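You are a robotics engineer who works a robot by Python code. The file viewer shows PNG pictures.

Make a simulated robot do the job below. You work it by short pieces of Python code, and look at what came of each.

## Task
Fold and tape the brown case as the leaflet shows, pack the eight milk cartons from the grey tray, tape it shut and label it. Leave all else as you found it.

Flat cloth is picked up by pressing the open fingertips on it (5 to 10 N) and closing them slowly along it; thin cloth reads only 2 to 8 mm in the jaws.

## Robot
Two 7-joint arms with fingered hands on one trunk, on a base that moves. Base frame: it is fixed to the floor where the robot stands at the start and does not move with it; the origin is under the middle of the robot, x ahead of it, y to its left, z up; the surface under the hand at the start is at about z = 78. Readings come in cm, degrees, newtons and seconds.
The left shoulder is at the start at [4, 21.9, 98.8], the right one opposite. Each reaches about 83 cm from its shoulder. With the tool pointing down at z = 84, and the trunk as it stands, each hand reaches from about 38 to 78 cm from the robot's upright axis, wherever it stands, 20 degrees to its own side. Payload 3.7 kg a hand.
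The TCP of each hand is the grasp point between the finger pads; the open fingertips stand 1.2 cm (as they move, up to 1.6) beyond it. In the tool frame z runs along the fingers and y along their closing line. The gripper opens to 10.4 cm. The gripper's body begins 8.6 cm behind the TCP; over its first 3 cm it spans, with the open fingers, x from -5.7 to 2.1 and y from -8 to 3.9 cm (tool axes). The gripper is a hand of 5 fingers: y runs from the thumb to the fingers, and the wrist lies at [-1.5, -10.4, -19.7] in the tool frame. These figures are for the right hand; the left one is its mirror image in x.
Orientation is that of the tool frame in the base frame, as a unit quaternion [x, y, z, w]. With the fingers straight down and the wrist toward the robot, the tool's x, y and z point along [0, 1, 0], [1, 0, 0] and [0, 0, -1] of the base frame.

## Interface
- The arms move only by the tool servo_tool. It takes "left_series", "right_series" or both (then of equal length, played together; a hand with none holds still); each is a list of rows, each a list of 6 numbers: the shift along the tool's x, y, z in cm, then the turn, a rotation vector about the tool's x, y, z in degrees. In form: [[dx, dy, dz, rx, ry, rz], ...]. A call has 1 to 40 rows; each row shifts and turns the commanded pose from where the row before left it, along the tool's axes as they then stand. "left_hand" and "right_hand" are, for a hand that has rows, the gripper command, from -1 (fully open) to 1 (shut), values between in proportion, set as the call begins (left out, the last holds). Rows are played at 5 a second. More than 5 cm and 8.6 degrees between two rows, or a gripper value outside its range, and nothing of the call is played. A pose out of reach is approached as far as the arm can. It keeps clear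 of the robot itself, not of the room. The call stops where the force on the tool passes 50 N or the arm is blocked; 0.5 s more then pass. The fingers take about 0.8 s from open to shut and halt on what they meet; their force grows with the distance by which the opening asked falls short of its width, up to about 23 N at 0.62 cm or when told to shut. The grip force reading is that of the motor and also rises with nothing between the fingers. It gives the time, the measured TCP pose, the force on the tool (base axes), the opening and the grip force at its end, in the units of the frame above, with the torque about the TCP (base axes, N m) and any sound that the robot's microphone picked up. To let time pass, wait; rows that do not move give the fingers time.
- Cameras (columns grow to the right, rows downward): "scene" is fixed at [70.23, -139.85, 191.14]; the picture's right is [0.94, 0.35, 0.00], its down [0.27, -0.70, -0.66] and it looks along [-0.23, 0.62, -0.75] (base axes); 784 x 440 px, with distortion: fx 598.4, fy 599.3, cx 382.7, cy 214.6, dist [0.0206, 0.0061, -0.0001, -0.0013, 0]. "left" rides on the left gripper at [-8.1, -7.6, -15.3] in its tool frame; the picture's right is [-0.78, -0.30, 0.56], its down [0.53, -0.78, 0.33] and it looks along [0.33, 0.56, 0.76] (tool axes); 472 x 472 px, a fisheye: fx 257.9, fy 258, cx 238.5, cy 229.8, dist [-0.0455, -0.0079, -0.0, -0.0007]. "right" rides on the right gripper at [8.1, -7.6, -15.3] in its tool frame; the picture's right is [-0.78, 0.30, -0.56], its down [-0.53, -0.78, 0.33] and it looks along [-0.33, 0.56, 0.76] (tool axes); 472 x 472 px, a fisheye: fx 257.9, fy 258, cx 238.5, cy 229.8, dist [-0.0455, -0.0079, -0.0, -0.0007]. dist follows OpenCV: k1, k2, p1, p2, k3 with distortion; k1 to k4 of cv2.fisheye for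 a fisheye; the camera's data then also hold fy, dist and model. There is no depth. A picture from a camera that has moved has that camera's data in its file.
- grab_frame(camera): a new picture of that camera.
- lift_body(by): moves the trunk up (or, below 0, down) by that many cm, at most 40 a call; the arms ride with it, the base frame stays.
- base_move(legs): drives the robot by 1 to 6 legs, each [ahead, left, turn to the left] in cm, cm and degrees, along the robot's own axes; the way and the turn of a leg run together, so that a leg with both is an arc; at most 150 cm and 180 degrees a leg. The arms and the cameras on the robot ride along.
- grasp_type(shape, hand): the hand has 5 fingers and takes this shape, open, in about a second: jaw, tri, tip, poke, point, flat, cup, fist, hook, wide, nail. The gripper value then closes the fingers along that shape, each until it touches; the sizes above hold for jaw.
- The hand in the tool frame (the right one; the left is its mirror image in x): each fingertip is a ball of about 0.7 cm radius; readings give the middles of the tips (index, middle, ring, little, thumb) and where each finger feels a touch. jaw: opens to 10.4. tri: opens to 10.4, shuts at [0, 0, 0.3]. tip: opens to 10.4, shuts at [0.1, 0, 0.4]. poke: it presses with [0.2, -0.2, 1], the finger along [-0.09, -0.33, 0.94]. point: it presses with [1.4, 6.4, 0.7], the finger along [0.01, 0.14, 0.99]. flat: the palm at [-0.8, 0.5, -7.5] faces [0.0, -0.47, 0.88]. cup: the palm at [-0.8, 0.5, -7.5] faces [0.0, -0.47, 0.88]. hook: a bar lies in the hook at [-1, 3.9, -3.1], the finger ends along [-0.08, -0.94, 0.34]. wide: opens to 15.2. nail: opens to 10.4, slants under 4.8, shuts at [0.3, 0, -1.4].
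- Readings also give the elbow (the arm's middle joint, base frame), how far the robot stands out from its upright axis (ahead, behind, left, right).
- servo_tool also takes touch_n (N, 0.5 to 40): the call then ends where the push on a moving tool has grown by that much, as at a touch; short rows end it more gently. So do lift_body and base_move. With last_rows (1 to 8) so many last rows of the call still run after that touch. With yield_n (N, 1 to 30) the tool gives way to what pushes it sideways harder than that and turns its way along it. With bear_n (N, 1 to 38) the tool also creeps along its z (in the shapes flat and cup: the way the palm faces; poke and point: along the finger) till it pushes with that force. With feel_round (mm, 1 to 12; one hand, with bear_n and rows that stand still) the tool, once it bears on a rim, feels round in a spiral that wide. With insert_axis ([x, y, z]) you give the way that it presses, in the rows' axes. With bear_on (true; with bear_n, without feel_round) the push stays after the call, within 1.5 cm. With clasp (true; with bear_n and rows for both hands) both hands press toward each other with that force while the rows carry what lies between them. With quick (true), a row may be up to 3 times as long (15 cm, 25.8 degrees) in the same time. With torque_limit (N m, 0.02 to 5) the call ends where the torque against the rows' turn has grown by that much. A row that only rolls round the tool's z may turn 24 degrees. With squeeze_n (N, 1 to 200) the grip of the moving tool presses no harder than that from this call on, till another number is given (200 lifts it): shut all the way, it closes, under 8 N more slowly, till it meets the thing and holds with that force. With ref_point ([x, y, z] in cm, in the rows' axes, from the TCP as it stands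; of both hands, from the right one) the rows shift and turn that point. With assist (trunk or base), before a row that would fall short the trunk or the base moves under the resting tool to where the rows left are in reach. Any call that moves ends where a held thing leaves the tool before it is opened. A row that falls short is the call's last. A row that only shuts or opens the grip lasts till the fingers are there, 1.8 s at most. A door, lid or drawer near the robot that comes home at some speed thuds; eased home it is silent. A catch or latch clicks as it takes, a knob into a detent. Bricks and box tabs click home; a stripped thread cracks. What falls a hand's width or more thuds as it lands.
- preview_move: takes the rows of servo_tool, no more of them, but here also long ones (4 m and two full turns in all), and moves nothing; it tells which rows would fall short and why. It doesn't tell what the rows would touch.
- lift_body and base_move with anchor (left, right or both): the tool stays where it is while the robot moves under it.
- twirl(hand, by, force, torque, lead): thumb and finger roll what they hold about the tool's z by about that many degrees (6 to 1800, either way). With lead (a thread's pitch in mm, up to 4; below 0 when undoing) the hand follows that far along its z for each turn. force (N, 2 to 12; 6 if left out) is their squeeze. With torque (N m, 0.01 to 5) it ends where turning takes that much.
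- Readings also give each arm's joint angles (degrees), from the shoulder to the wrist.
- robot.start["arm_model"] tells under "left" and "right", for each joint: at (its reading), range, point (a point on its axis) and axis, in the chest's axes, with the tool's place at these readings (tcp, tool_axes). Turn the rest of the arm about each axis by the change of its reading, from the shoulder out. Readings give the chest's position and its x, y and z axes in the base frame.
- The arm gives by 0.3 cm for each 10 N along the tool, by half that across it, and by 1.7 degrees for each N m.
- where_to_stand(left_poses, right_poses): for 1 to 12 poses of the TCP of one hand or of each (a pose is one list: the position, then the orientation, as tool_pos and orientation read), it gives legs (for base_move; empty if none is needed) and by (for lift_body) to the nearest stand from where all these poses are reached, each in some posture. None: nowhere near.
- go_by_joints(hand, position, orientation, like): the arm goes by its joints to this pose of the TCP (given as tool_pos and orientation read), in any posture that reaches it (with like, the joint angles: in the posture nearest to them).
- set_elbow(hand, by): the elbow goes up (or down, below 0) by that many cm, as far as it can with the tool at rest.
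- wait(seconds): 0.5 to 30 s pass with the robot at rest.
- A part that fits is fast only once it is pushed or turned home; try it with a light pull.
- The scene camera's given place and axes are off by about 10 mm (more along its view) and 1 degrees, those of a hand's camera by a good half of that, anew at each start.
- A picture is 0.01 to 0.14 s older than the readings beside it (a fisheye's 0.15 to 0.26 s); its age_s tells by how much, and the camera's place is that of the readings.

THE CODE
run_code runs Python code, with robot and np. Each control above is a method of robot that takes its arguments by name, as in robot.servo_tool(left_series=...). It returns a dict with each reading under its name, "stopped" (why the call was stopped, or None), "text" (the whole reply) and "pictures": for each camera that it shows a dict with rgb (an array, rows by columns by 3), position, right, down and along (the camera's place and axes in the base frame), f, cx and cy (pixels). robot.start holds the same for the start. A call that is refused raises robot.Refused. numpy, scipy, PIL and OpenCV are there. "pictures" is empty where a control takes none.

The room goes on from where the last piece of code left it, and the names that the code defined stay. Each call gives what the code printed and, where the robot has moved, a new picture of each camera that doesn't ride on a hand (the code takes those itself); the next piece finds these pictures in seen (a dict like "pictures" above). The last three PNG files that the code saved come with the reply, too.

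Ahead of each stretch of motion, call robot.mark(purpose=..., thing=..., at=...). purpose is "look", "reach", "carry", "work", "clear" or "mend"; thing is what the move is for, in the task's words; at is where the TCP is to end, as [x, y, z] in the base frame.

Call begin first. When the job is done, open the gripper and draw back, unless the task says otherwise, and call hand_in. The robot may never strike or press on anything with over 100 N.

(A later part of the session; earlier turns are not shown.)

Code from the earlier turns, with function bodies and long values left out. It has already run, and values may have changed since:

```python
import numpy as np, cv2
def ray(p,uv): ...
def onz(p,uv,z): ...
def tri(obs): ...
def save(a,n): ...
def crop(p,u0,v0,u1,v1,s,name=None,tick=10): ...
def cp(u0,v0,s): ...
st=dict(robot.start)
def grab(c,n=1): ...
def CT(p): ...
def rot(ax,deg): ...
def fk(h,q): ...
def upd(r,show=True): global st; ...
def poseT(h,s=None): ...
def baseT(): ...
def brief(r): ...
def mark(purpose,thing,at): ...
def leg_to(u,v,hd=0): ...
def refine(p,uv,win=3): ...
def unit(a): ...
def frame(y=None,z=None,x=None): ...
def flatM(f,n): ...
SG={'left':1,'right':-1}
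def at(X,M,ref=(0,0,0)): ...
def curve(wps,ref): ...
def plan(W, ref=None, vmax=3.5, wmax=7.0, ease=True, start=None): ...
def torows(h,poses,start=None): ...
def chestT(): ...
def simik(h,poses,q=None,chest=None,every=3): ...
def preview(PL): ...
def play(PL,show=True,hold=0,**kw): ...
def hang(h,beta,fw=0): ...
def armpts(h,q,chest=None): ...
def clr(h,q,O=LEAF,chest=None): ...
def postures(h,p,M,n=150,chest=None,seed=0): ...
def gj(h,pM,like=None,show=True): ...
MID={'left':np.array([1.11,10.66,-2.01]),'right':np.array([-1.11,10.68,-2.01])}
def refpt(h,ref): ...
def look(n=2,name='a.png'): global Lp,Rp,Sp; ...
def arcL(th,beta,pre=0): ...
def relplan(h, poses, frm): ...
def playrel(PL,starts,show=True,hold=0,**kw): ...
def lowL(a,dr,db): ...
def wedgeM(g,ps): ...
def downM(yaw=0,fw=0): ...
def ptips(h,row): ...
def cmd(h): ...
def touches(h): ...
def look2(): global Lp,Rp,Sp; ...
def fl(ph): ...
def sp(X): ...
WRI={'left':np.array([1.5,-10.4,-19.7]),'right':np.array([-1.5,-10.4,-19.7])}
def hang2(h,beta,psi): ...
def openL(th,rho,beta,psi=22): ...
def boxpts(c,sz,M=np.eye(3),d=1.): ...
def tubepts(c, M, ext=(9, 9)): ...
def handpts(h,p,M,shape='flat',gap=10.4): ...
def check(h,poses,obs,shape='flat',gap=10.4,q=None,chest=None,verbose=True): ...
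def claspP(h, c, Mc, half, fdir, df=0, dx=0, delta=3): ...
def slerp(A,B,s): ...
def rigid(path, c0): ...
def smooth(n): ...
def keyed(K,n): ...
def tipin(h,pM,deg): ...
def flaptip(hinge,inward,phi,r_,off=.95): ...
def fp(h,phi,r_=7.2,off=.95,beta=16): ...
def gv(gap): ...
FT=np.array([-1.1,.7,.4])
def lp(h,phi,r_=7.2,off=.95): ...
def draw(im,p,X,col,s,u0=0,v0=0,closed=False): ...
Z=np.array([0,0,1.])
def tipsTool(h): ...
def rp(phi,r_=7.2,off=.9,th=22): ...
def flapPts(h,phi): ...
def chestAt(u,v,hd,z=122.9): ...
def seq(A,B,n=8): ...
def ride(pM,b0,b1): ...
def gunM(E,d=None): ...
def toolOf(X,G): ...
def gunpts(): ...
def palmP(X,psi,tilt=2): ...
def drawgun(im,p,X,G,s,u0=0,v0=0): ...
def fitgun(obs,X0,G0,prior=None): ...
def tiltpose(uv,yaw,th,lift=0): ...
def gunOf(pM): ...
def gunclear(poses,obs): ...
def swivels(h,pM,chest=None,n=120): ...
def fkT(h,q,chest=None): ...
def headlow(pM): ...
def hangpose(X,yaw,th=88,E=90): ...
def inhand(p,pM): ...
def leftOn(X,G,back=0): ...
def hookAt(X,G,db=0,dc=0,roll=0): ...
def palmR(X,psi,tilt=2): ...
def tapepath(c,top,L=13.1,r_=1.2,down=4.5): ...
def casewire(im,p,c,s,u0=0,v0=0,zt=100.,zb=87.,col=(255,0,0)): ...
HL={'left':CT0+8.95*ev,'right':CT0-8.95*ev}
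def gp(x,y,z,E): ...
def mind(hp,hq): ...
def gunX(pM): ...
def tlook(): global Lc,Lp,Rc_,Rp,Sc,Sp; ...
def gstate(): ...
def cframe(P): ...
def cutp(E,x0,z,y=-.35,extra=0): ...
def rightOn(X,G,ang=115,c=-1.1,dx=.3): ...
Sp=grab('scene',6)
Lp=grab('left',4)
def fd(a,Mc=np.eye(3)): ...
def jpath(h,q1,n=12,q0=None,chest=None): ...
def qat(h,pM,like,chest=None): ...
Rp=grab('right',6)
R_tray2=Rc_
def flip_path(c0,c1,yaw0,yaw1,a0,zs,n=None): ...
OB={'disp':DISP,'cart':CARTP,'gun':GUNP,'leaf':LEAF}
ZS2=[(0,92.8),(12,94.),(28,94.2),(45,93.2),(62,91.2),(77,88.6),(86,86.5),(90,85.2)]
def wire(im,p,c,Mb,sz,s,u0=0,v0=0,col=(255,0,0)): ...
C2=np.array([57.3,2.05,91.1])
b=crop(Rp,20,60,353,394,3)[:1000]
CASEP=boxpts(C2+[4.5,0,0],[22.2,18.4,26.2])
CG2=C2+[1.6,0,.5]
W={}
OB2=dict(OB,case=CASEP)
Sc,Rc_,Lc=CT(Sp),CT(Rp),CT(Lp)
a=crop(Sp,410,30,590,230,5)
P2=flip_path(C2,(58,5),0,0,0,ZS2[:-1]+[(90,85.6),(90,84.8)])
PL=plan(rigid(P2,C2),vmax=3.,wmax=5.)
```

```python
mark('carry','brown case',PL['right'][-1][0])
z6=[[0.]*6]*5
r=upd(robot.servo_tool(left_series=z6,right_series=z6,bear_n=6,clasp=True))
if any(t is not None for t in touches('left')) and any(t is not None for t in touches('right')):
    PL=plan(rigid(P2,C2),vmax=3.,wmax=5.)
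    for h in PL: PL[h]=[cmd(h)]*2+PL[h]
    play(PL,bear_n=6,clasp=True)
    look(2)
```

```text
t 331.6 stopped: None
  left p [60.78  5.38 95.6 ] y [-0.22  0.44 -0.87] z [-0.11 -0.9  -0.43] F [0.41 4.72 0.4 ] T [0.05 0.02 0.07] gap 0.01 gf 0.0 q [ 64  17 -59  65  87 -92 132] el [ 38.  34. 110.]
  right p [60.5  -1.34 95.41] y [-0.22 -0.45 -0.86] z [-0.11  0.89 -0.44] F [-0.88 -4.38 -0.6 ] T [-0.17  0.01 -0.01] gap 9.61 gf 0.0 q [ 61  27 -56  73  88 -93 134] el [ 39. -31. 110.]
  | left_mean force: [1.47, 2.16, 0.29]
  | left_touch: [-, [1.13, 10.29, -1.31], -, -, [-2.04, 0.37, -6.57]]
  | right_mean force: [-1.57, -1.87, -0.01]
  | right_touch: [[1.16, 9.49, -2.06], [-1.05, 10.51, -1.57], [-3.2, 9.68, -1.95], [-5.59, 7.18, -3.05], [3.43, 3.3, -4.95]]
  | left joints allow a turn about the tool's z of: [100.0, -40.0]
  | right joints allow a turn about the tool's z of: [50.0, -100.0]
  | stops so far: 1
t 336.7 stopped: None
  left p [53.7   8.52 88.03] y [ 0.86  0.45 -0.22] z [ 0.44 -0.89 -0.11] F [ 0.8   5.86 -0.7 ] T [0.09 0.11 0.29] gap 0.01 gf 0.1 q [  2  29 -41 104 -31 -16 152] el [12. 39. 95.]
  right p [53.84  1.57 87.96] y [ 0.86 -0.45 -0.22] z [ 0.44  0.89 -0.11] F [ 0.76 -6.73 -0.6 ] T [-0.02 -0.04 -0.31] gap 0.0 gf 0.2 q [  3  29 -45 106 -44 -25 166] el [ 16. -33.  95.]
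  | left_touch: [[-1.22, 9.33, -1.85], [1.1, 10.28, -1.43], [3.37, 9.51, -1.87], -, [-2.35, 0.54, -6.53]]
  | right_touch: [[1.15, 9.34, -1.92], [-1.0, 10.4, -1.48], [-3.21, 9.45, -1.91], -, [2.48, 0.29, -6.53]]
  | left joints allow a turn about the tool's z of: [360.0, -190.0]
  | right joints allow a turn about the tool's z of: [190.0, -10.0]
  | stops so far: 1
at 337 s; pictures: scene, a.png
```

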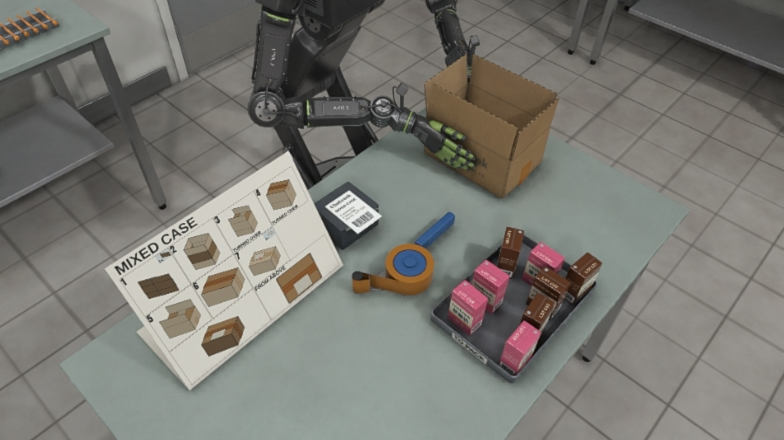

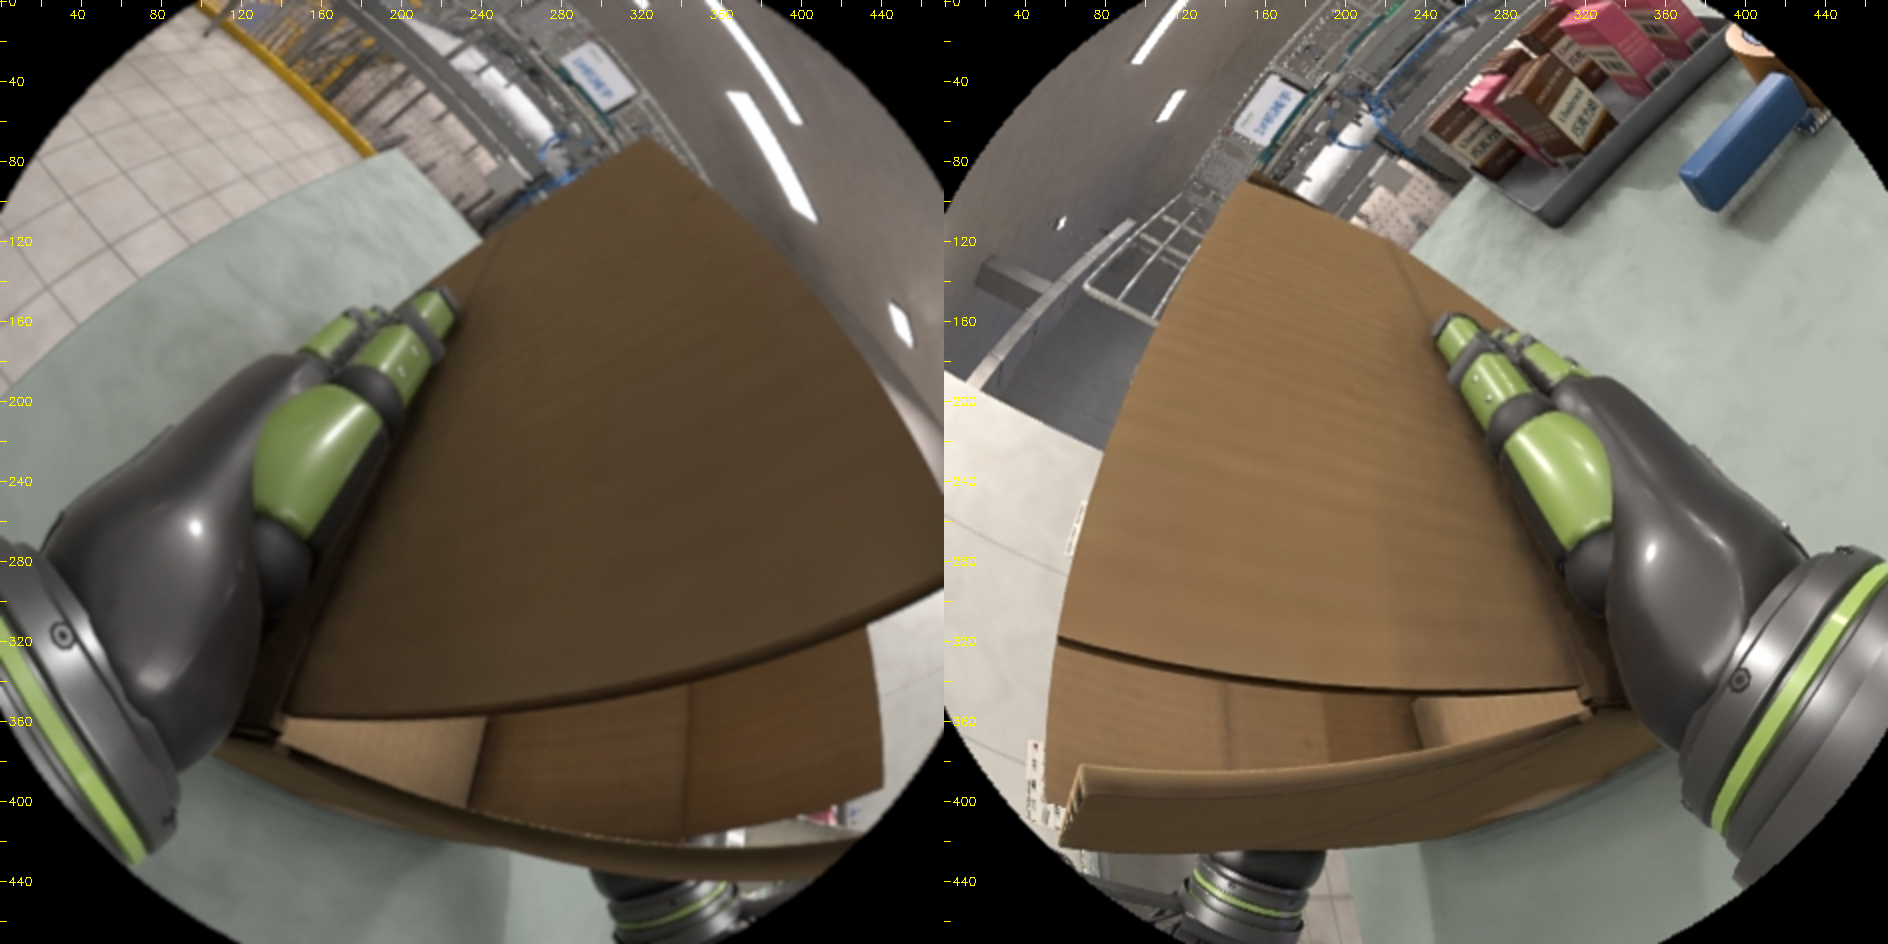

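```python
Sp=grab('scene',8); Sc=CT(Sp)
save(crop(Sp,425,215,615,390,8),'a.png')
f=cp(20,20,6)
TOPS={'A':[(463,122),(660,175),(608,235),(393,190)],'B':[(522,268),(678,303),(600,466),(430,428)],'C':[(753,230),(893,268),(856,400),(700,362)],'D':[(992,294),(1200,358),(1213,435),(990,375)],'E':[(1250,360),(1432,438),(1445,518),(1250,440)],'F':[(345,578),(655,540),(700,692),(370,745)],'G':[(987,558),(1155,612),(1148,832),(963,785)],'H':[(1298,668),(1437,725),(1455,935),(1303,885)]}
for k,v in TOPS.items():
    P=onz(R_tray2,[f(*x) for x in v],88.8); print(k,P.mean(0),np.linalg.norm(P-np.roll(P,-1,0),axis=1))
for q4 in(2,10,20,30,40):
    p,M,pts,ax=fk('right',np.array([60,20,-50,q4,0,0,0.])); print(q4,np.linalg.norm(pts[5]-pts[1]),pts[1],M.T@ax[6])
print(st['trunk travel'] if 'trunk travel' in st else [k for k in st], st['stands out'] if 'stands out' in st else '')
```

```text
A [ 99.07 -16.48  88.8 ] [6.   3.44 5.9  3.95]
B [ 91.9  -19.64  88.8 ] [3.89 6.15 3.73 6.09]
C [ 96.02 -24.46  88.8 ] [3.74 5.95 3.64 6.01]
D [ 98.   -32.13  88.8 ] [6.03 3.42 6.09 3.67]
E [ 99.36 -39.56  88.8 ] [6.18 3.84 6.24 3.95]
F [ 84.07 -21.12  88.8 ] [6.09 3.83 6.03 3.88]
G [ 86.19 -31.68  88.8 ] [3.9  6.11 3.76 6.17]
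H [ 86.13 -39.04  88.8 ] [3.85 6.09 3.81 6.14]
2 61.05645657984639 [  3.96 -21.72   0.1 ] [0.  0.6 0.8]
10 61.11312088132655 [  3.96 -21.72   0.1 ] [0.  0.6 0.8]
20 60.766029560025316 [  3.96 -21.72   0.1 ] [0.  0.6 0.8]
30 59.95722390564976 [  3.96 -21.72   0.1 ] [0.  0.6 0.8]
40 58.69289042064133 [  3.96 -21.72   0.1 ] [0.  0.6 0.8]
['stopped', 'text', 'time', 'left_tool_pos', 'left_orientation', 'left_wrist_force', 'left_torque', 'left_finger_gap', 'left_grip_force', 'left_shape', 'left_fingertips', 'left_joint angles', 'left_elbow', 'right_tool_pos', 'right_orientation', 'right_wrist_force', 'right_torque', 'right_finger_gap', 'right_grip_force', 'right_shape', 'right_fingertips', 'right_joint angles', 'right_elbow', 'trunk travel left (down, up)', 'robot x, y, heading', 'stands out', 'chest position', 'chest axes', 'pictures', 'arm_model', 'stops so far', 'stopped in leg 1', "left joints allow a turn about the tool's z of", "right joints allow a turn about the tool's z of", 'right_touch', 'stopped in row 9 (right hand)', 'left_touch', 'left_mean force', 'right_mean force', 'stopped in row 6 (right hand)', 'stopped in row 11 (right hand)', 'stopped in row 7 (right hand)', 'stopped in row 10 (right hand)', 'stopped in row 5 (right hand)', 'stopped in row 5 (left hand)', 'stopped in row 4 (right hand)', 'right_still pressing with', 'heard', 'stopped in row 9 (left hand)'] [55.6, 29.1, 43.9, 43.5]
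at 337 s; pictures: a.png
```

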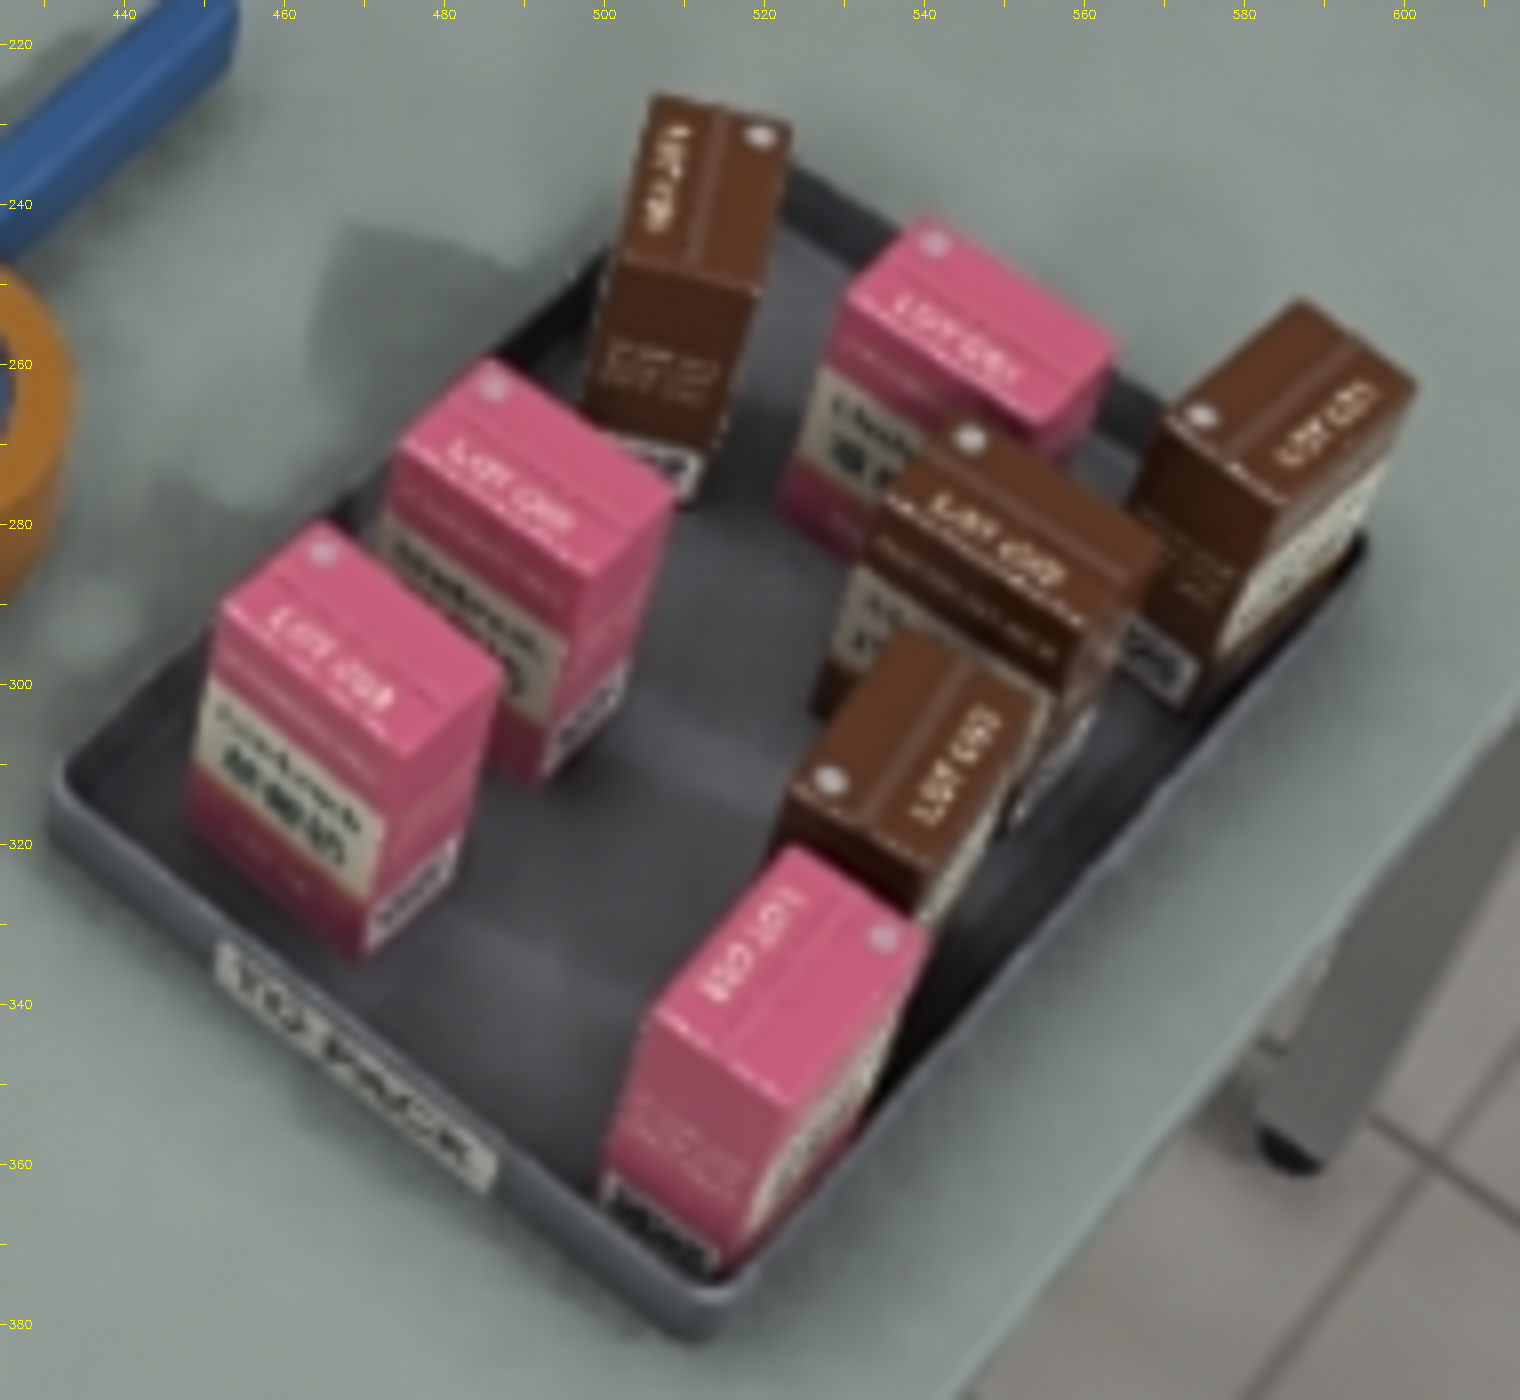

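```python
g=cp(425,215,8)
ST={'A':[(1420,387),(1280,505),(1165,412),(1300,297)],'B':[(1120,345),(1045,425),(843,293),(925,212)],'C':[(1163,545),(1083,630),(883,495),(965,412)],'D':[(1047,692),(920,868),(790,790),(920,622)],'E':[(930,925),(787,1105),(652,1012),(795,842)],'F':[(793,120),(760,293),(620,262),(655,92)],'G':[(678,490),(588,572),(398,437),(487,356)],'H':[(505,668),(405,758),(217,600),(317,517)]}
CT8={}
for k in TOPS:
    P=[]
    for a,b in zip(TOPS[k],ST[k]):
        t=tri([(R_tray2,f(*a)),(Sc,g(*b))]); P.append(t[0] if isinstance(t,tuple) else t)
    P=np.array(P); d1=(P[0]-P[1]+P[3]-P[2])/2; d2=(P[0]-P[3]+P[1]-P[2])/2
    w=d1[1]+d2[0]+1j*(-d1[0]+d2[1]); yaw=np.degrees(np.angle(w)); CT8[k]=(P.mean(0),yaw)
    print(k,P.mean(0),'yaw %.1f'%yaw,'size u %.2f v %.2f'%(np.linalg.norm(d2),np.linalg.norm(d1)), onz(Sc,[g(*b) for b in ST[k]],88.8).mean(0))
print(st['trunk travel left (down, up)'])
```

```text
A [ 99.36 -16.32  88.73] yaw -6.1 size u 3.80 v 6.01 [ 99.39 -16.2   88.8 ]
B [ 92.   -19.58  88.78] yaw -0.6 size u 6.26 v 3.80 [ 92.02 -19.51  88.8 ]
C [ 96.31 -24.4   88.67] yaw -0.3 size u 6.02 v 3.74 [ 96.37 -24.39  88.8 ]
D [ 98.13 -32.05  88.81] yaw 5.3 size u 3.52 v 6.18 [ 98.17 -31.91  88.8 ]
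E [ 99.45 -39.53  88.8 ] yaw 1.7 size u 3.69 v 6.24 [ 99.49 -39.46  88.8 ]
F [ 84.15 -21.06  88.79] yaw 26.3 size u 3.77 v 6.13 [ 84.18 -20.97  88.8 ]
G [ 86.22 -31.64  88.82] yaw -0.9 size u 6.14 v 3.79 [ 86.24 -31.58  88.8 ]
H [ 86.15 -39.01  88.81] yaw -3.2 size u 6.24 v 3.81 [ 86.17 -38.98  88.8 ]
[-46.9, 0.3]
at 337 s; pictures: none, as the robot has not moved
```

```python
print(HL,MID,WRI,FT)
def pickP(k,fw=0,dx=.2,z=87.7,dy=0):
    c,yaw=CT8[k]; return (np.r_[c[:2],z]+rot(Z,yaw)@np.array([dy,dx,0]),downM(yaw,fw))
CB=np.array([58.,5.,78.])
SLOT={'F':(8.1,3.3,0,0,.2),'G':(2.8,3.3,90,0,.2),'H':(-1.5,3.3,90,0,.2),'B':(-5.9,3.3,90,0,.2),'C':(-10.2,3.3,90,0,.2),'A':(8.1,-3.3,0,8,1.),'E':(1.4,-3.3,0,8,1.),'D':(-5.3,-3.3,0,0,1.)}
def placeP(k,z=88.):
    x,y,yaw,fw,dx=SLOT[k]; return (np.r_[CB[:2]+[x,y],z]+rot(Z,yaw)@np.array([0,dx,0]),downM(yaw,fw))
for hd,vb,zs in((65,-23.3,111),(55,-19.6,109)):
  ch=chestAt(7.8+.55*np.cos(np.radians(hd)),vb+.5,hd,zs); sh=ch[0]+ch[1]@np.array([3.96,-21.72,0]); print('stand',hd,sh)
  for k in SLOT:
    pk=pickP(k,SLOT[k][3],SLOT[k][4]); pl=placeP(k); o=[]
    for pM in(pk,(pk[0]+[-2,0,12],pk[1]),(pl[0]+[0,0,23],pl[1]),pl):
        w=pM[0]+pM[1]@np.array([-1.5,-10.4,-19.7]); o.append(round(float(np.linalg.norm(w-sh)),1))
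    print(k,o)
ch=chestAt(8.03,-22.8,65,111)
for k in 'FCD':
    pl=placeP(k); print(k); swivels('right',pl,chest=ch,n=60); print('up'); swivels('right',(pl[0]+[0,0,23],pl[1]),chest=ch,n=60)
```

```text
{'left': array([ 63.04,  10.01, 100.  ]), 'right': array([ 61.36,  -7.81, 100.  ])} {'left': array([ 1.11, 10.66, -2.01]), 'right': array([-1.11, 10.68, -2.01])} {'left': array([  1.5, -10.4, -19.7]), 'right': array([ -1.5, -10.4, -19.7])} [-1.1  0.7  0.4]
stand 65 [ 29.39 -28.39 111.  ]
F [46.2, 44.8, 48.3, 44.2]
G [46.8, 45.4, 46.4, 42.1]
H [47.8, 46.5, 43.4, 38.8]
B [52.9, 51.5, 40.7, 35.8]
C [56.7, 55.2, 38.3, 33.0]
A [58.6, 56.9, 42.0, 38.2]
E [58.5, 56.7, 38.6, 34.5]
D [58.8, 57.3, 37.8, 32.5]
stand 55 [ 28.18 -28.31 109.  ]
F [47.3, 46.4, 49.8, 44.8]
G [47.9, 47.0, 48.0, 42.9]
H [48.9, 48.1, 45.1, 39.6]
B [54.0, 53.0, 42.4, 36.4]
C [57.8, 56.8, 39.9, 33.6]
A [59.7, 58.3, 43.5, 38.7]
E [59.6, 58.2, 40.1, 34.8]
D [59.9, 58.8, 39.3, 32.7]
F
[-54 142  25  95  79 -63 118] [ 56. -17. 125.] 5
[  59   51  -53   95   34 -107   90] [ 59. -21. 101.] 8
[ 52 -19  40  95 -61 -86  15] [32. -2. 94.] 4
[  42   -2   18   95  -42 -102   28] [39. -8. 89.] 13
[ -63  132   43   95 -110   75  -66] [ 59. -19. 120.] 3
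[  51   46  -39   95 -155  111  -97] [ 57. -21.  98.] 4
[  53  -20   41   95  118   85 -166] [31. -2. 94.] 3
[  39   15    2   95  158  112 -136] [ 46. -13.  89.] 3
up
[-38 137  45  83  89 -91  91] [ 55. -22. 129.] 10
[ 139   44 -130   83   86  -94   91] [ 55. -22. 128.] 17
[ 87 -18  45  83 -83 -97   4] [ 34.   3. 111.] 5
[ 139   44 -131   83  -94   93  -89] [ 55. -22. 128.] 16
[ 126   49 -107   83 -106  105  -91] [ 58. -21. 124.] 10
C
[-45 128  25 122  63 -26  56] [ 58. -25. 124.] 19
[ 67  68 -70 122  63 -61  32] [ 61. -29. 106.] 22
[ 34  53 -27 122  57 -81  20] [ 57. -28.  96.] 22
[ 26  37 -10 122  48 -96   8] [ 52. -24.  89.] 19
[  25   17    3  122   34 -110   -8] [ 44. -19.  84.] 5
[ -43  130   23  122 -118   24 -121] [ 58. -24. 125.] 17
[ 128   59 -143  122 -114   34 -131] [ 60. -26. 120.] 4
[ 106   67 -116  122 -114   46 -140] [ 61. -28. 114.] 22
[  57   66  -59  122 -117   64 -150] [ 60. -29. 104.] 22
[  28   44  -16  122 -128   89 -166] [ 54. -26.  92.] 6
up
[-16 131  33 110 122 -50  15] [ 54. -31. 132.] 16
[ 150   58 -126  110  109  -62   22] [ 57. -30. 126.] 20
[-33 121  57 110 108 -63  23] [ 58. -30. 126.] 26
[-63 118  95 110  97 -79  26] [ 60. -27. 119.] 3
[ 91  57 -51 110  87 -94  27] [ 61. -22. 113.] 21
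[ 133   62 -104  110  -78   71 -155] [ 59. -28. 122.] 17
[ -53  118   82  110  -80   74 -154] [ 60. -28. 121.] 13
[ 114   62  -81  110  -84   81 -153] [ 60. -26. 118.] 19
[  87   55  -45  110  -95   98 -153] [ 60. -21. 111.] 17
[  76   44  -27  110 -104  111 -156] [ 59. -17. 107.] 4
D
[ 127   42 -143  124 -107   82  -39] [ 56. -18. 124.] 4
up
[ 152   44 -130  111   97 -101  113] [ 53. -26. 132.] 14
[ 149   46 -125  111  -84  104  -66] [ 54. -26. 131.] 11
at 337 s; pictures: none, as the robot has not moved
```

```python
CY=0.; RY=np.eye(3); eu=np.array([1.,0,0]); ev=np.array([0,1.,0])
HL={'left':np.array([58,14.2,91.1]),'right':np.array([58,-4.2,91.1])}
CASEP=boxpts([58,5,89.1],[26.2,18.6,22.2]); OB2=dict(OB,case=CASEP)
LPK=lp('left',-8,7.5,5.); RPK=(np.array([71,-17,105.]),downM(5))
l0,r0=cmd('left'),cmd('right')
LW=[(l0[0]+[0,.5,-.25],l0[1]),(l0[0]+[0,3,.3],l0[1]),(l0[0]+(LPK[0]-l0[0])*.45+[0,3,0],slerp(l0[1],LPK[1],.35)),(l0[0]+(LPK[0]-l0[0])*.8+[0,1.5,0],slerp(l0[1],LPK[1],.75)),LPK]
RW=[(r0[0]+[0,-.5,-.25],r0[1]),(r0[0]+[0,-3,.3],r0[1]),(r0[0]+[4,-9,7],slerp(r0[1],RPK[1],.2)),(r0[0]+[11,-15,14],slerp(r0[1],RPK[1],.62)),RPK]
PL=plan({'left':LW,'right':RW},vmax=3.4,wmax=6.5)
for h in PL: check(h,PL[h][3:],OB2)
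r=robot.preview_move(**{h+'_series':torows(h,PL[h]) for h in PL}); print(r['text'][:60])
if r['text'].startswith('every'):
    mark('clear','brown case',RPK[0])
    play(PL)
    look(3)
```

```text
left n 15 ik err 0.0 margin 18 q [ 74  53 -70  99 107 -64 125] el [ 30.  50. 118.] {'hand-case': (4.6, 0)}
right n 15 ik err 0.0 margin 14 q [  98   43 -100   84   71  -59   46] el [ 38. -38. 126.] {'hand-case': (5.9, 0)}
every row is in reach
left fingertips at the last pose, as n
t 340.8 stopped: None
  left p [ 57.67  16.01 107.89] y [ 0.15  0.21 -0.97] z [ 0.08 -0.98 -0.2 ] F [ 0.53 -0.75  0.2 ] T [ 0.    0.   -0.01] gap 9.6 gf 0.0 q [ 66  52 -60  99 103 -69 127] el [ 29.  50. 116.]
  right p [ 71.07 -17.34 104.93] y [ 1.    0.09 -0.  ] z [-0.   -0.01 -1.  ] F [-0.33 -0.25 -0.1 ] T [-0.    0.03  0.02] gap 9.6 gf 0.1 q [ 90  44 -87  85  65 -65  44] el [ 38. -38. 123.]
  | left joints allow a turn about the tool's z of: [70.0, -90.0]
  | right joints allow a turn about the tool's z of: [110.0, -80.0]
  | stops so far: 1
at 341 s; pictures: scene, a.png
```

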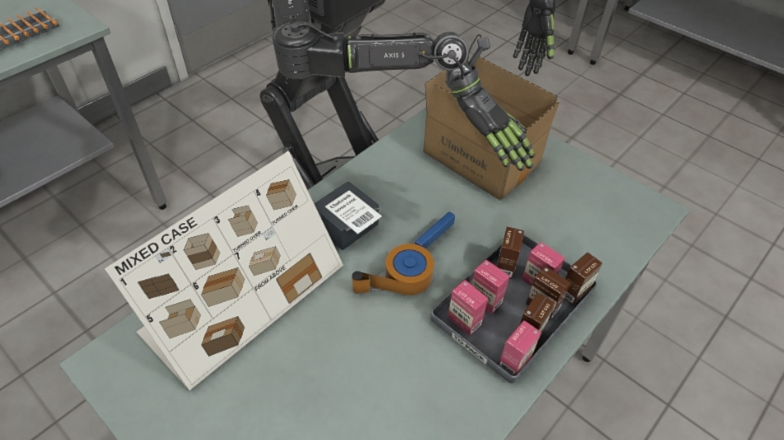

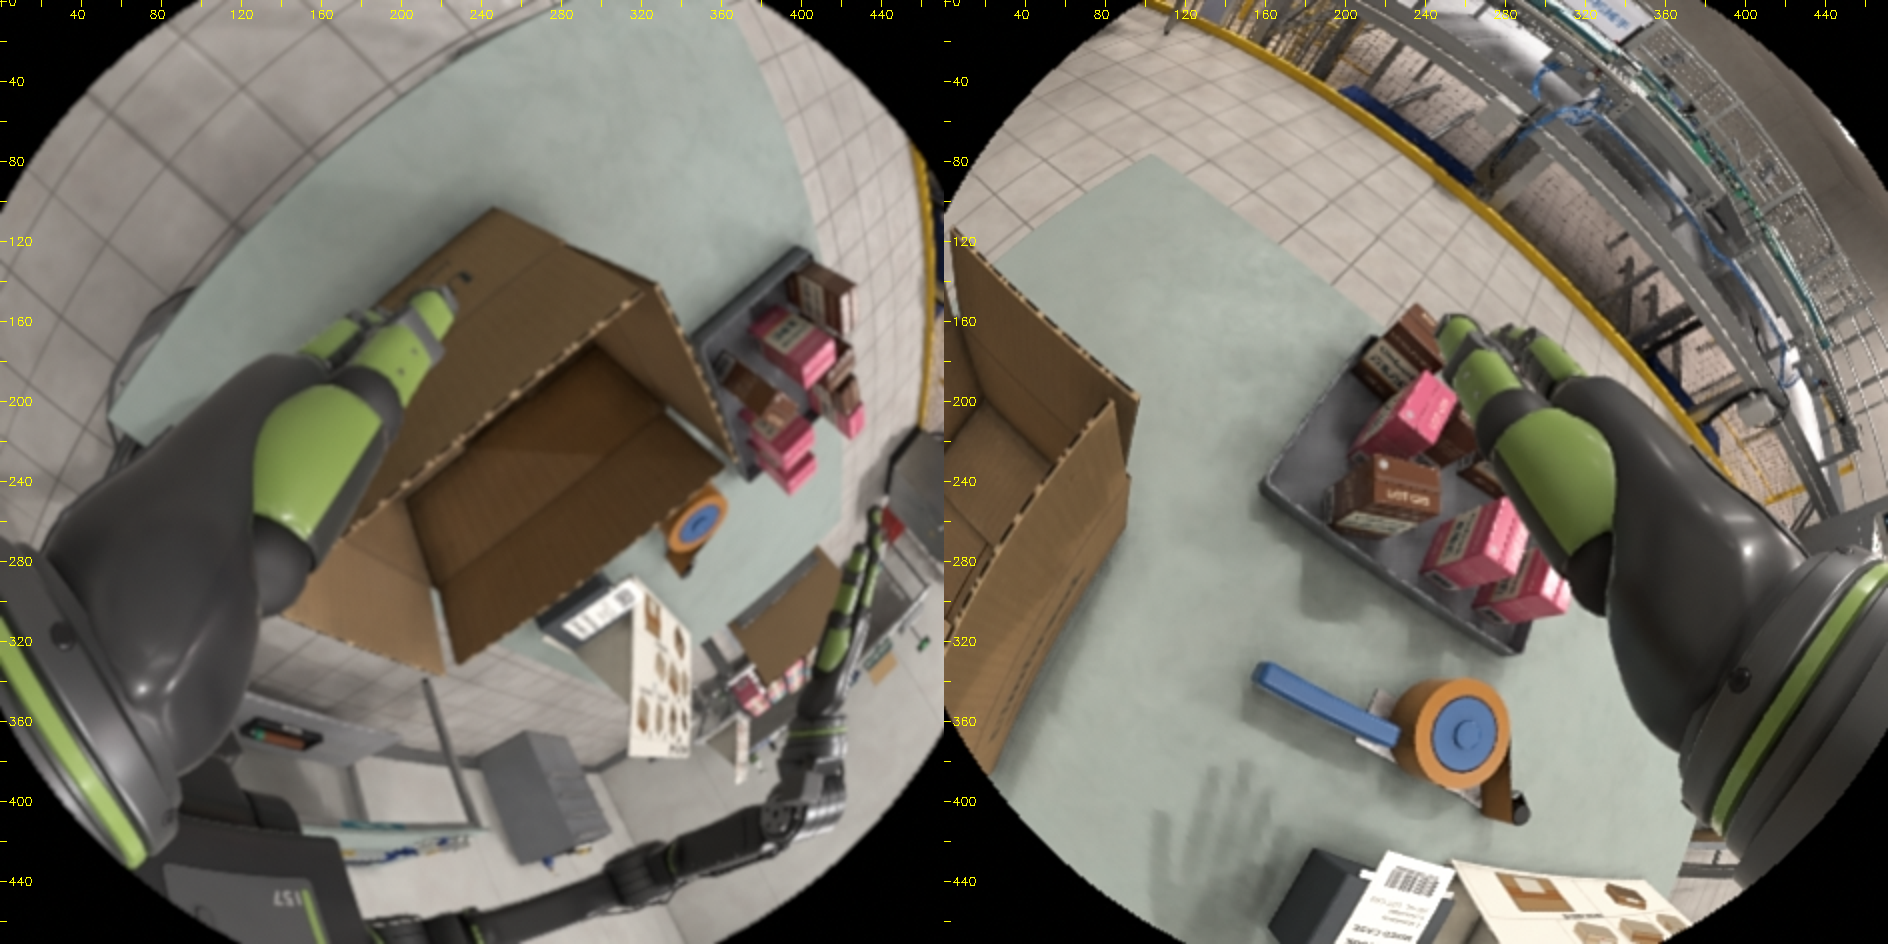

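```python
Sc,Rc_,Lc=CT(Sp),CT(Rp),CT(Lp); L_open=Lc; R_tray3=Rc_
print('tips',onz(Lc,[(327.5,143.5),(369,234),(362,233),(229,332),(222,336),(142.5,307),(170,270)],100.1))
print('hinges',onz(Lc,[(332.5,205),(218.5,293.5),(283,123)],91.1)); print(onz(Lc,[(247.5,104)],78))
print(onz(Rc_,[(98,198),(85,200),(4,115)],100.1),onz(Rc_,[(92,238)],91.1),onz(Rc_,[(91,262)],78))
a=crop(Lp,120,90,400,350,4); wire(a,Lc,[58,5,84.6],np.eye(3),(26.2,18.5,13.1),4,120,90); save(a,'a.png')
mark('reach','milk carton',pickP('C')[0])
upd(robot.grasp_type(shape='tri',hand='right'),False); print(tipsTool('right'))
```

```text
tips [[ 70.77  13.82 100.1 ]
 [ 71.3   -4.33 100.1 ]
 [ 70.26  -2.74 100.1 ]
 [ 45.23  -2.78 100.1 ]
 [ 43.83  -2.67 100.1 ]
 [ 43.36  12.54 100.1 ]
 [ 50.28  14.11 100.1 ]]
hinges [[70.44 -4.34 91.1 ]
 [44.99 -4.23 91.1 ]
 [70.26 13.64 91.1 ]]
[[70.33 13.68 78.  ]]
[[ 71.67  -4.07 100.1 ]
 [ 70.73  -3.26 100.1 ]
 [ 71.1   12.32 100.1 ]] [[71.04 -4.49 91.1 ]] [[71.29 -4.69 78.  ]]
[[ 0.88  6.15  0.13]
 [-0.91  6.02  0.5 ]
 [-2.56 -0.77 -5.15]
 [-3.71 -0.88 -5.55]
 [ 0.88 -5.21  0.38]]
at 342 s; pictures: scene, a.png
```

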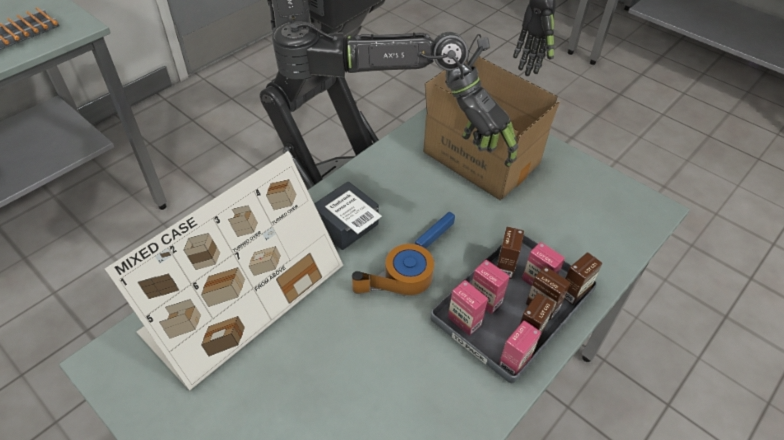

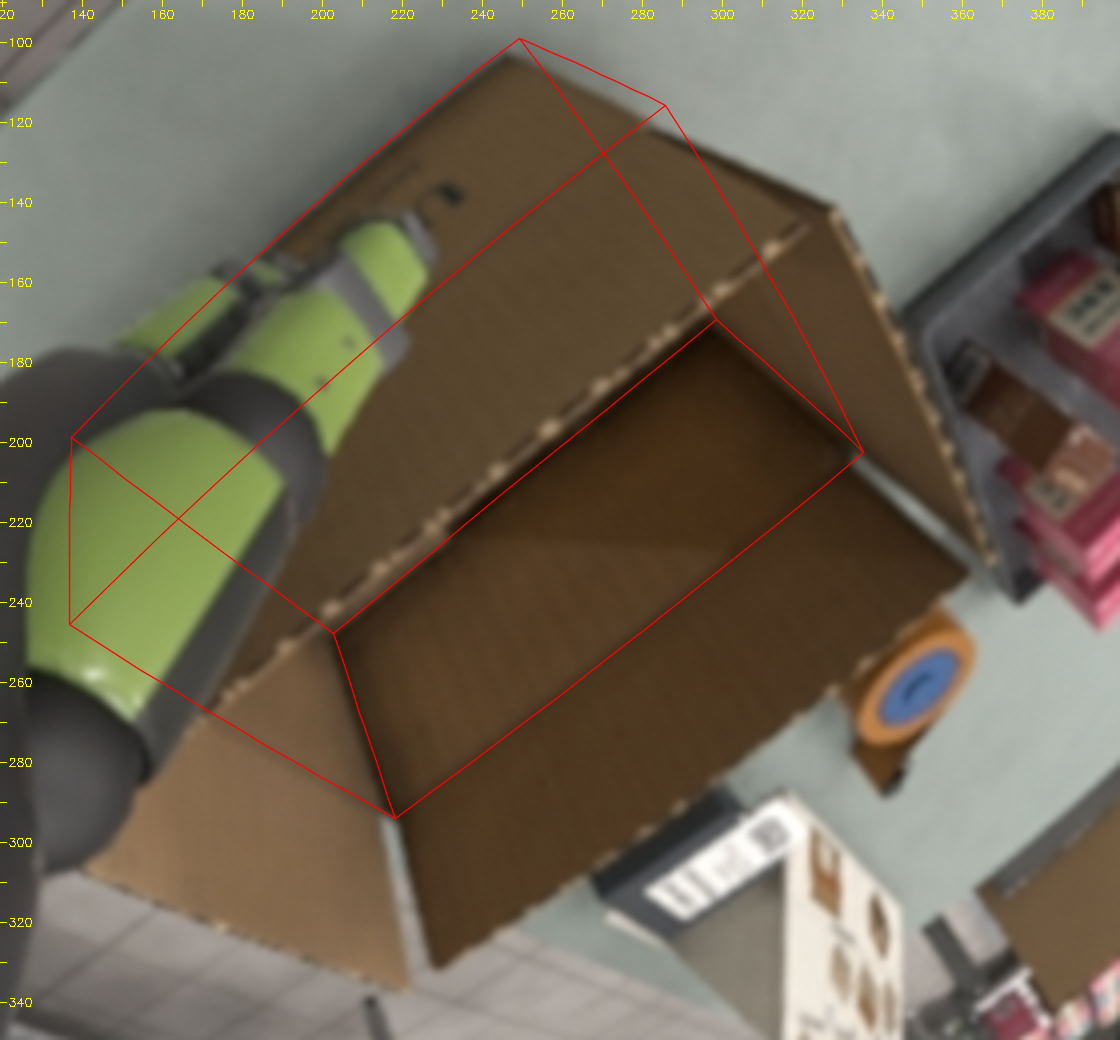

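```python
CB=np.array([57.8,4.7,78.])
print(leg_to(7.5,-23.3,65))
upd(robot.base_move(legs=[leg_to(7.5,-23.3,65)],anchor='right'))
print(baseT(),chestT()[0]+chestT()[1]@np.array([3.96,-21.72,0]))
```

```text
[-15.36415280209974, -22.667173789558973, 62.199999999999996]
t 351.3 stopped: None
  left p [ 18.83  27.7  108.01] y [-0.12  0.23 -0.97] z [ 0.91 -0.37 -0.2 ] F [-0.12 -0.48  0.3 ] T [ 0.02 -0.    0.  ] gap 9.6 gf 0.0 q [ 68  52 -61  98 104 -70 127] el [-24.  18. 116.]
  right p [ 71.64 -15.62 104.92] y [ 0.99  0.1  -0.01] z [-0.01 -0.   -1.  ] F [-0.31 -0.56 -0.3 ] T [0.   0.   0.01] gap 10.34 gf 0.2 q [ 86 106 -82 122  57 -84  77] el [ 55. -47. 123.]
  | stops so far: 1
[  7.98 -22.82  65.8 ] [ 29.49 -28.1  122.44]
at 351 s; pictures: scene
```

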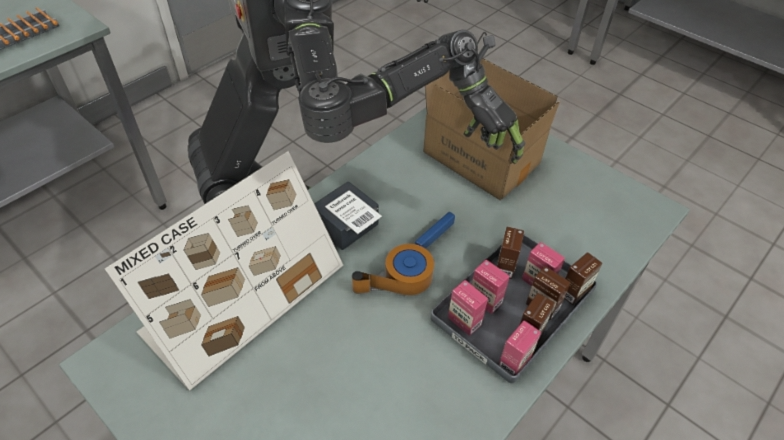

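```python
def pickP(k,fw=0,dx=0,z=87.7,dy=0,lean=0,dyaw=0):
    c,yaw=CT8[k]; yaw+=dyaw; return (np.r_[c[:2],z]+rot(Z,yaw)@np.array([dy,dx,0]),rot(Z,yaw)@rot([-1,0,0],lean)@downM(0,fw))
pk=pickP('C'); r0=cmd('right')
PL=plan({'right':[(np.array([86,-21.5,105.]),slerp(r0[1],pk[1],.6)),(pk[0]+[0,0,16.3],pk[1])]},vmax=4,wmax=6)
preview(PL)
play(PL,right_hand=gv(7.9),show=False)
upd(robot.lift_body(by=-10))
print(tipsTool('right'))
Rp=grab('right',4); Rc_=CT(Rp); Sp=grab('scene',3); Sc=CT(Sp)
def cartwire(im,p,c,yaw,long_u,s,u0=0,v0=0,col=(255,255,0),h=10.5):
    wire(im,p,np.r_[c[:2],c[2]-h/2],rot(Z,yaw),(6.3,4.0,h) if long_u else (4.0,6.3,h),s,u0,v0,col)
LU={k:k in 'BCGH' for k in CT8}
a=crop(Rp,60,120,400,440,4,tick=20)
for k in CT8: cartwire(a,Rc_,CT8[k][0],CT8[k][1],LU[k],4,60,120)
save(a,'a.png')
```

```text
every row is in reach
right fingertips at the last pose, as now bent (base frame): [[85.2, -61.2, 103.7], [84.5, -62.8, 103.6], [77.8, -61.7, 109.5], [77.3, -62.8, 110.1], [74.0, -57.4, 103.8]]
t 355.4 stopped: None
  left p [18.69 27.74 98.07] y [-0.12  0.23 -0.97] z [ 0.91 -0.37 -0.2 ] F [ 0.01 -0.54  0.2 ] T [-0.01 -0.03 -0.01] gap 9.6 gf 0.1 q [ 68  52 -60  98 104 -70 127] el [-24.  18. 105.]
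  right p [ 96.52 -24.59  94.04] y [ 1.   -0.01 -0.  ] z [-0. -0. -1.] F [ 0.3 -0.2 -0.4] T [-0.02 -0.02  0.02] gap 7.75 gf 0.1 q [ 86  89 -83  54  68 -62  35] el [ 59. -39. 113.]
  | stops so far: 1
[[ 0.97  4.75  0.42]
 [-0.95  4.64  0.43]
 [-2.47 -0.72 -5.44]
 [-3.63 -0.77 -6.21]
 [-0.03 -4.83  0.27]]
at 355 s; pictures: scene, a.png
```

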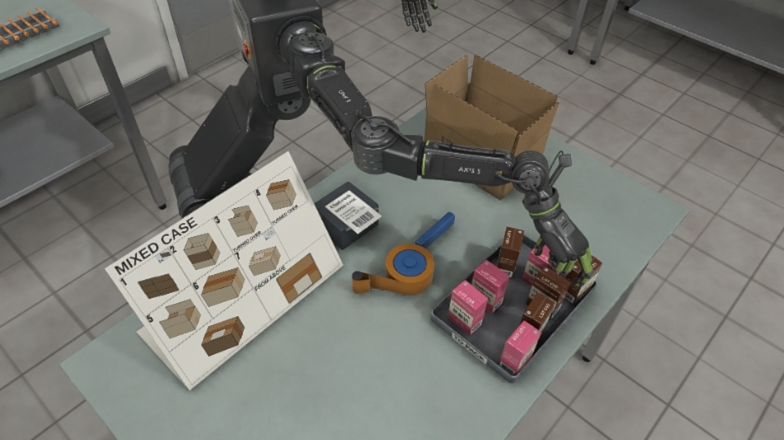

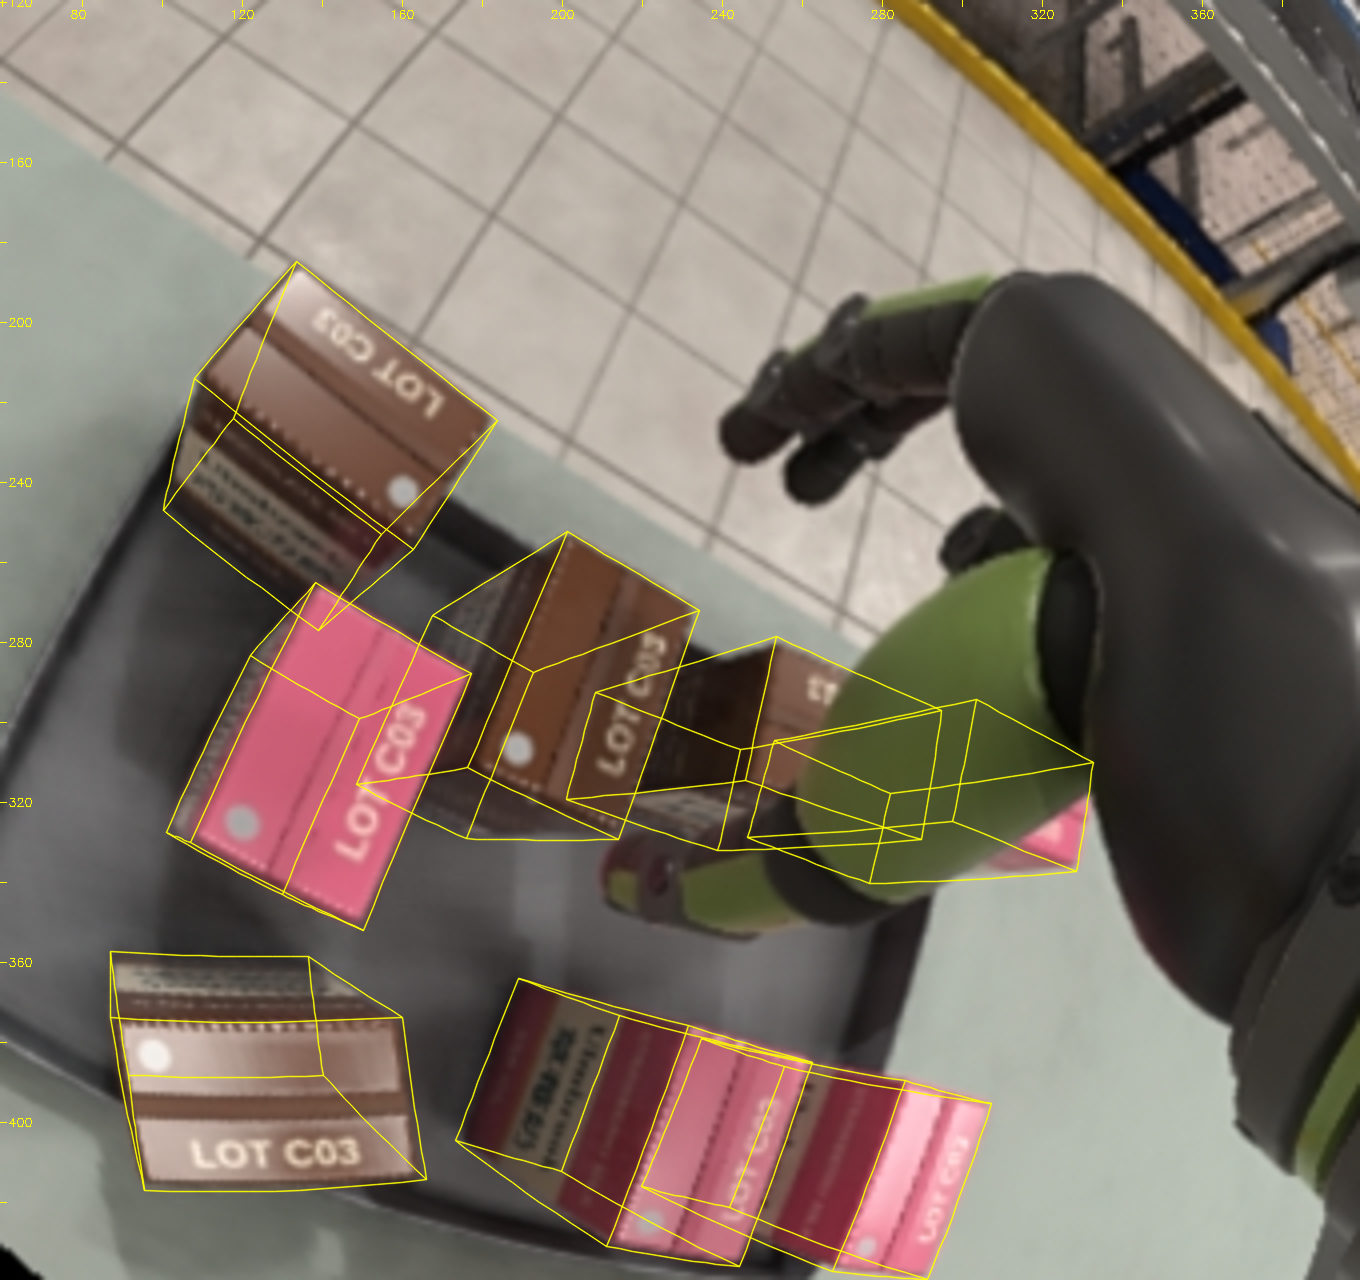

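```python
def onplane_tool(pic,h,uvs,x0):
    p,M=poseT(h); out=[]
    for uv in uvs:
        d=np.array(ray(pic,[uv])).reshape(-1)[:3]; o=M.T@(np.array(pic['position'])-p); d=M.T@d; out.append(o+d*(x0-o[0])/d[0])
    return np.array(out)
print(onplane_tool(Rc_,'right',[(247,228),(252,213),(273,200),(295,197)],1.0))
print(onplane_tool(Rc_,'right',[(240,226),(250,208),(272,193),(290,190),(310,188)],1.0))
print(onplane_tool(Rc_,'right',[(217,339),(224,338),(255,340),(290,310)],0.2))
print(onplane_tool(Rc_,'right',[(213,347),(228,351),(245,354),(270,351),(300,341),(333,318)],0.3))
save(np.hstack([crop(Rp,200,160,400,380,4),crop(Sp,500,150,610,297,6)[:880]]),'a.png')
```

```text
[[ 1.    4.41  0.02]
 [ 1.    6.13  0.07]
 [ 1.    6.02 -2.85]
 [ 1.    4.64 -5.69]]
[[ 1.    5.33  1.56]
 [ 1.    7.16  0.84]
 [ 1.    7.14 -2.36]
 [ 1.    5.87 -4.88]
 [ 1.    4.62 -7.14]]
[[ 0.2  -5.01  0.24]
 [ 0.2  -4.92 -0.68]
 [ 0.2  -5.03 -4.22]
 [ 0.2  -3.39 -6.5 ]]
[[ 0.3  -5.68  0.22]
 [ 0.3  -5.86 -1.91]
 [ 0.3  -5.95 -3.82]
 [ 0.3  -5.69 -5.9 ]
 [ 0.3  -5.19 -7.82]
 [ 0.3  -4.24 -9.51]]
at 355 s; pictures: a.png
```

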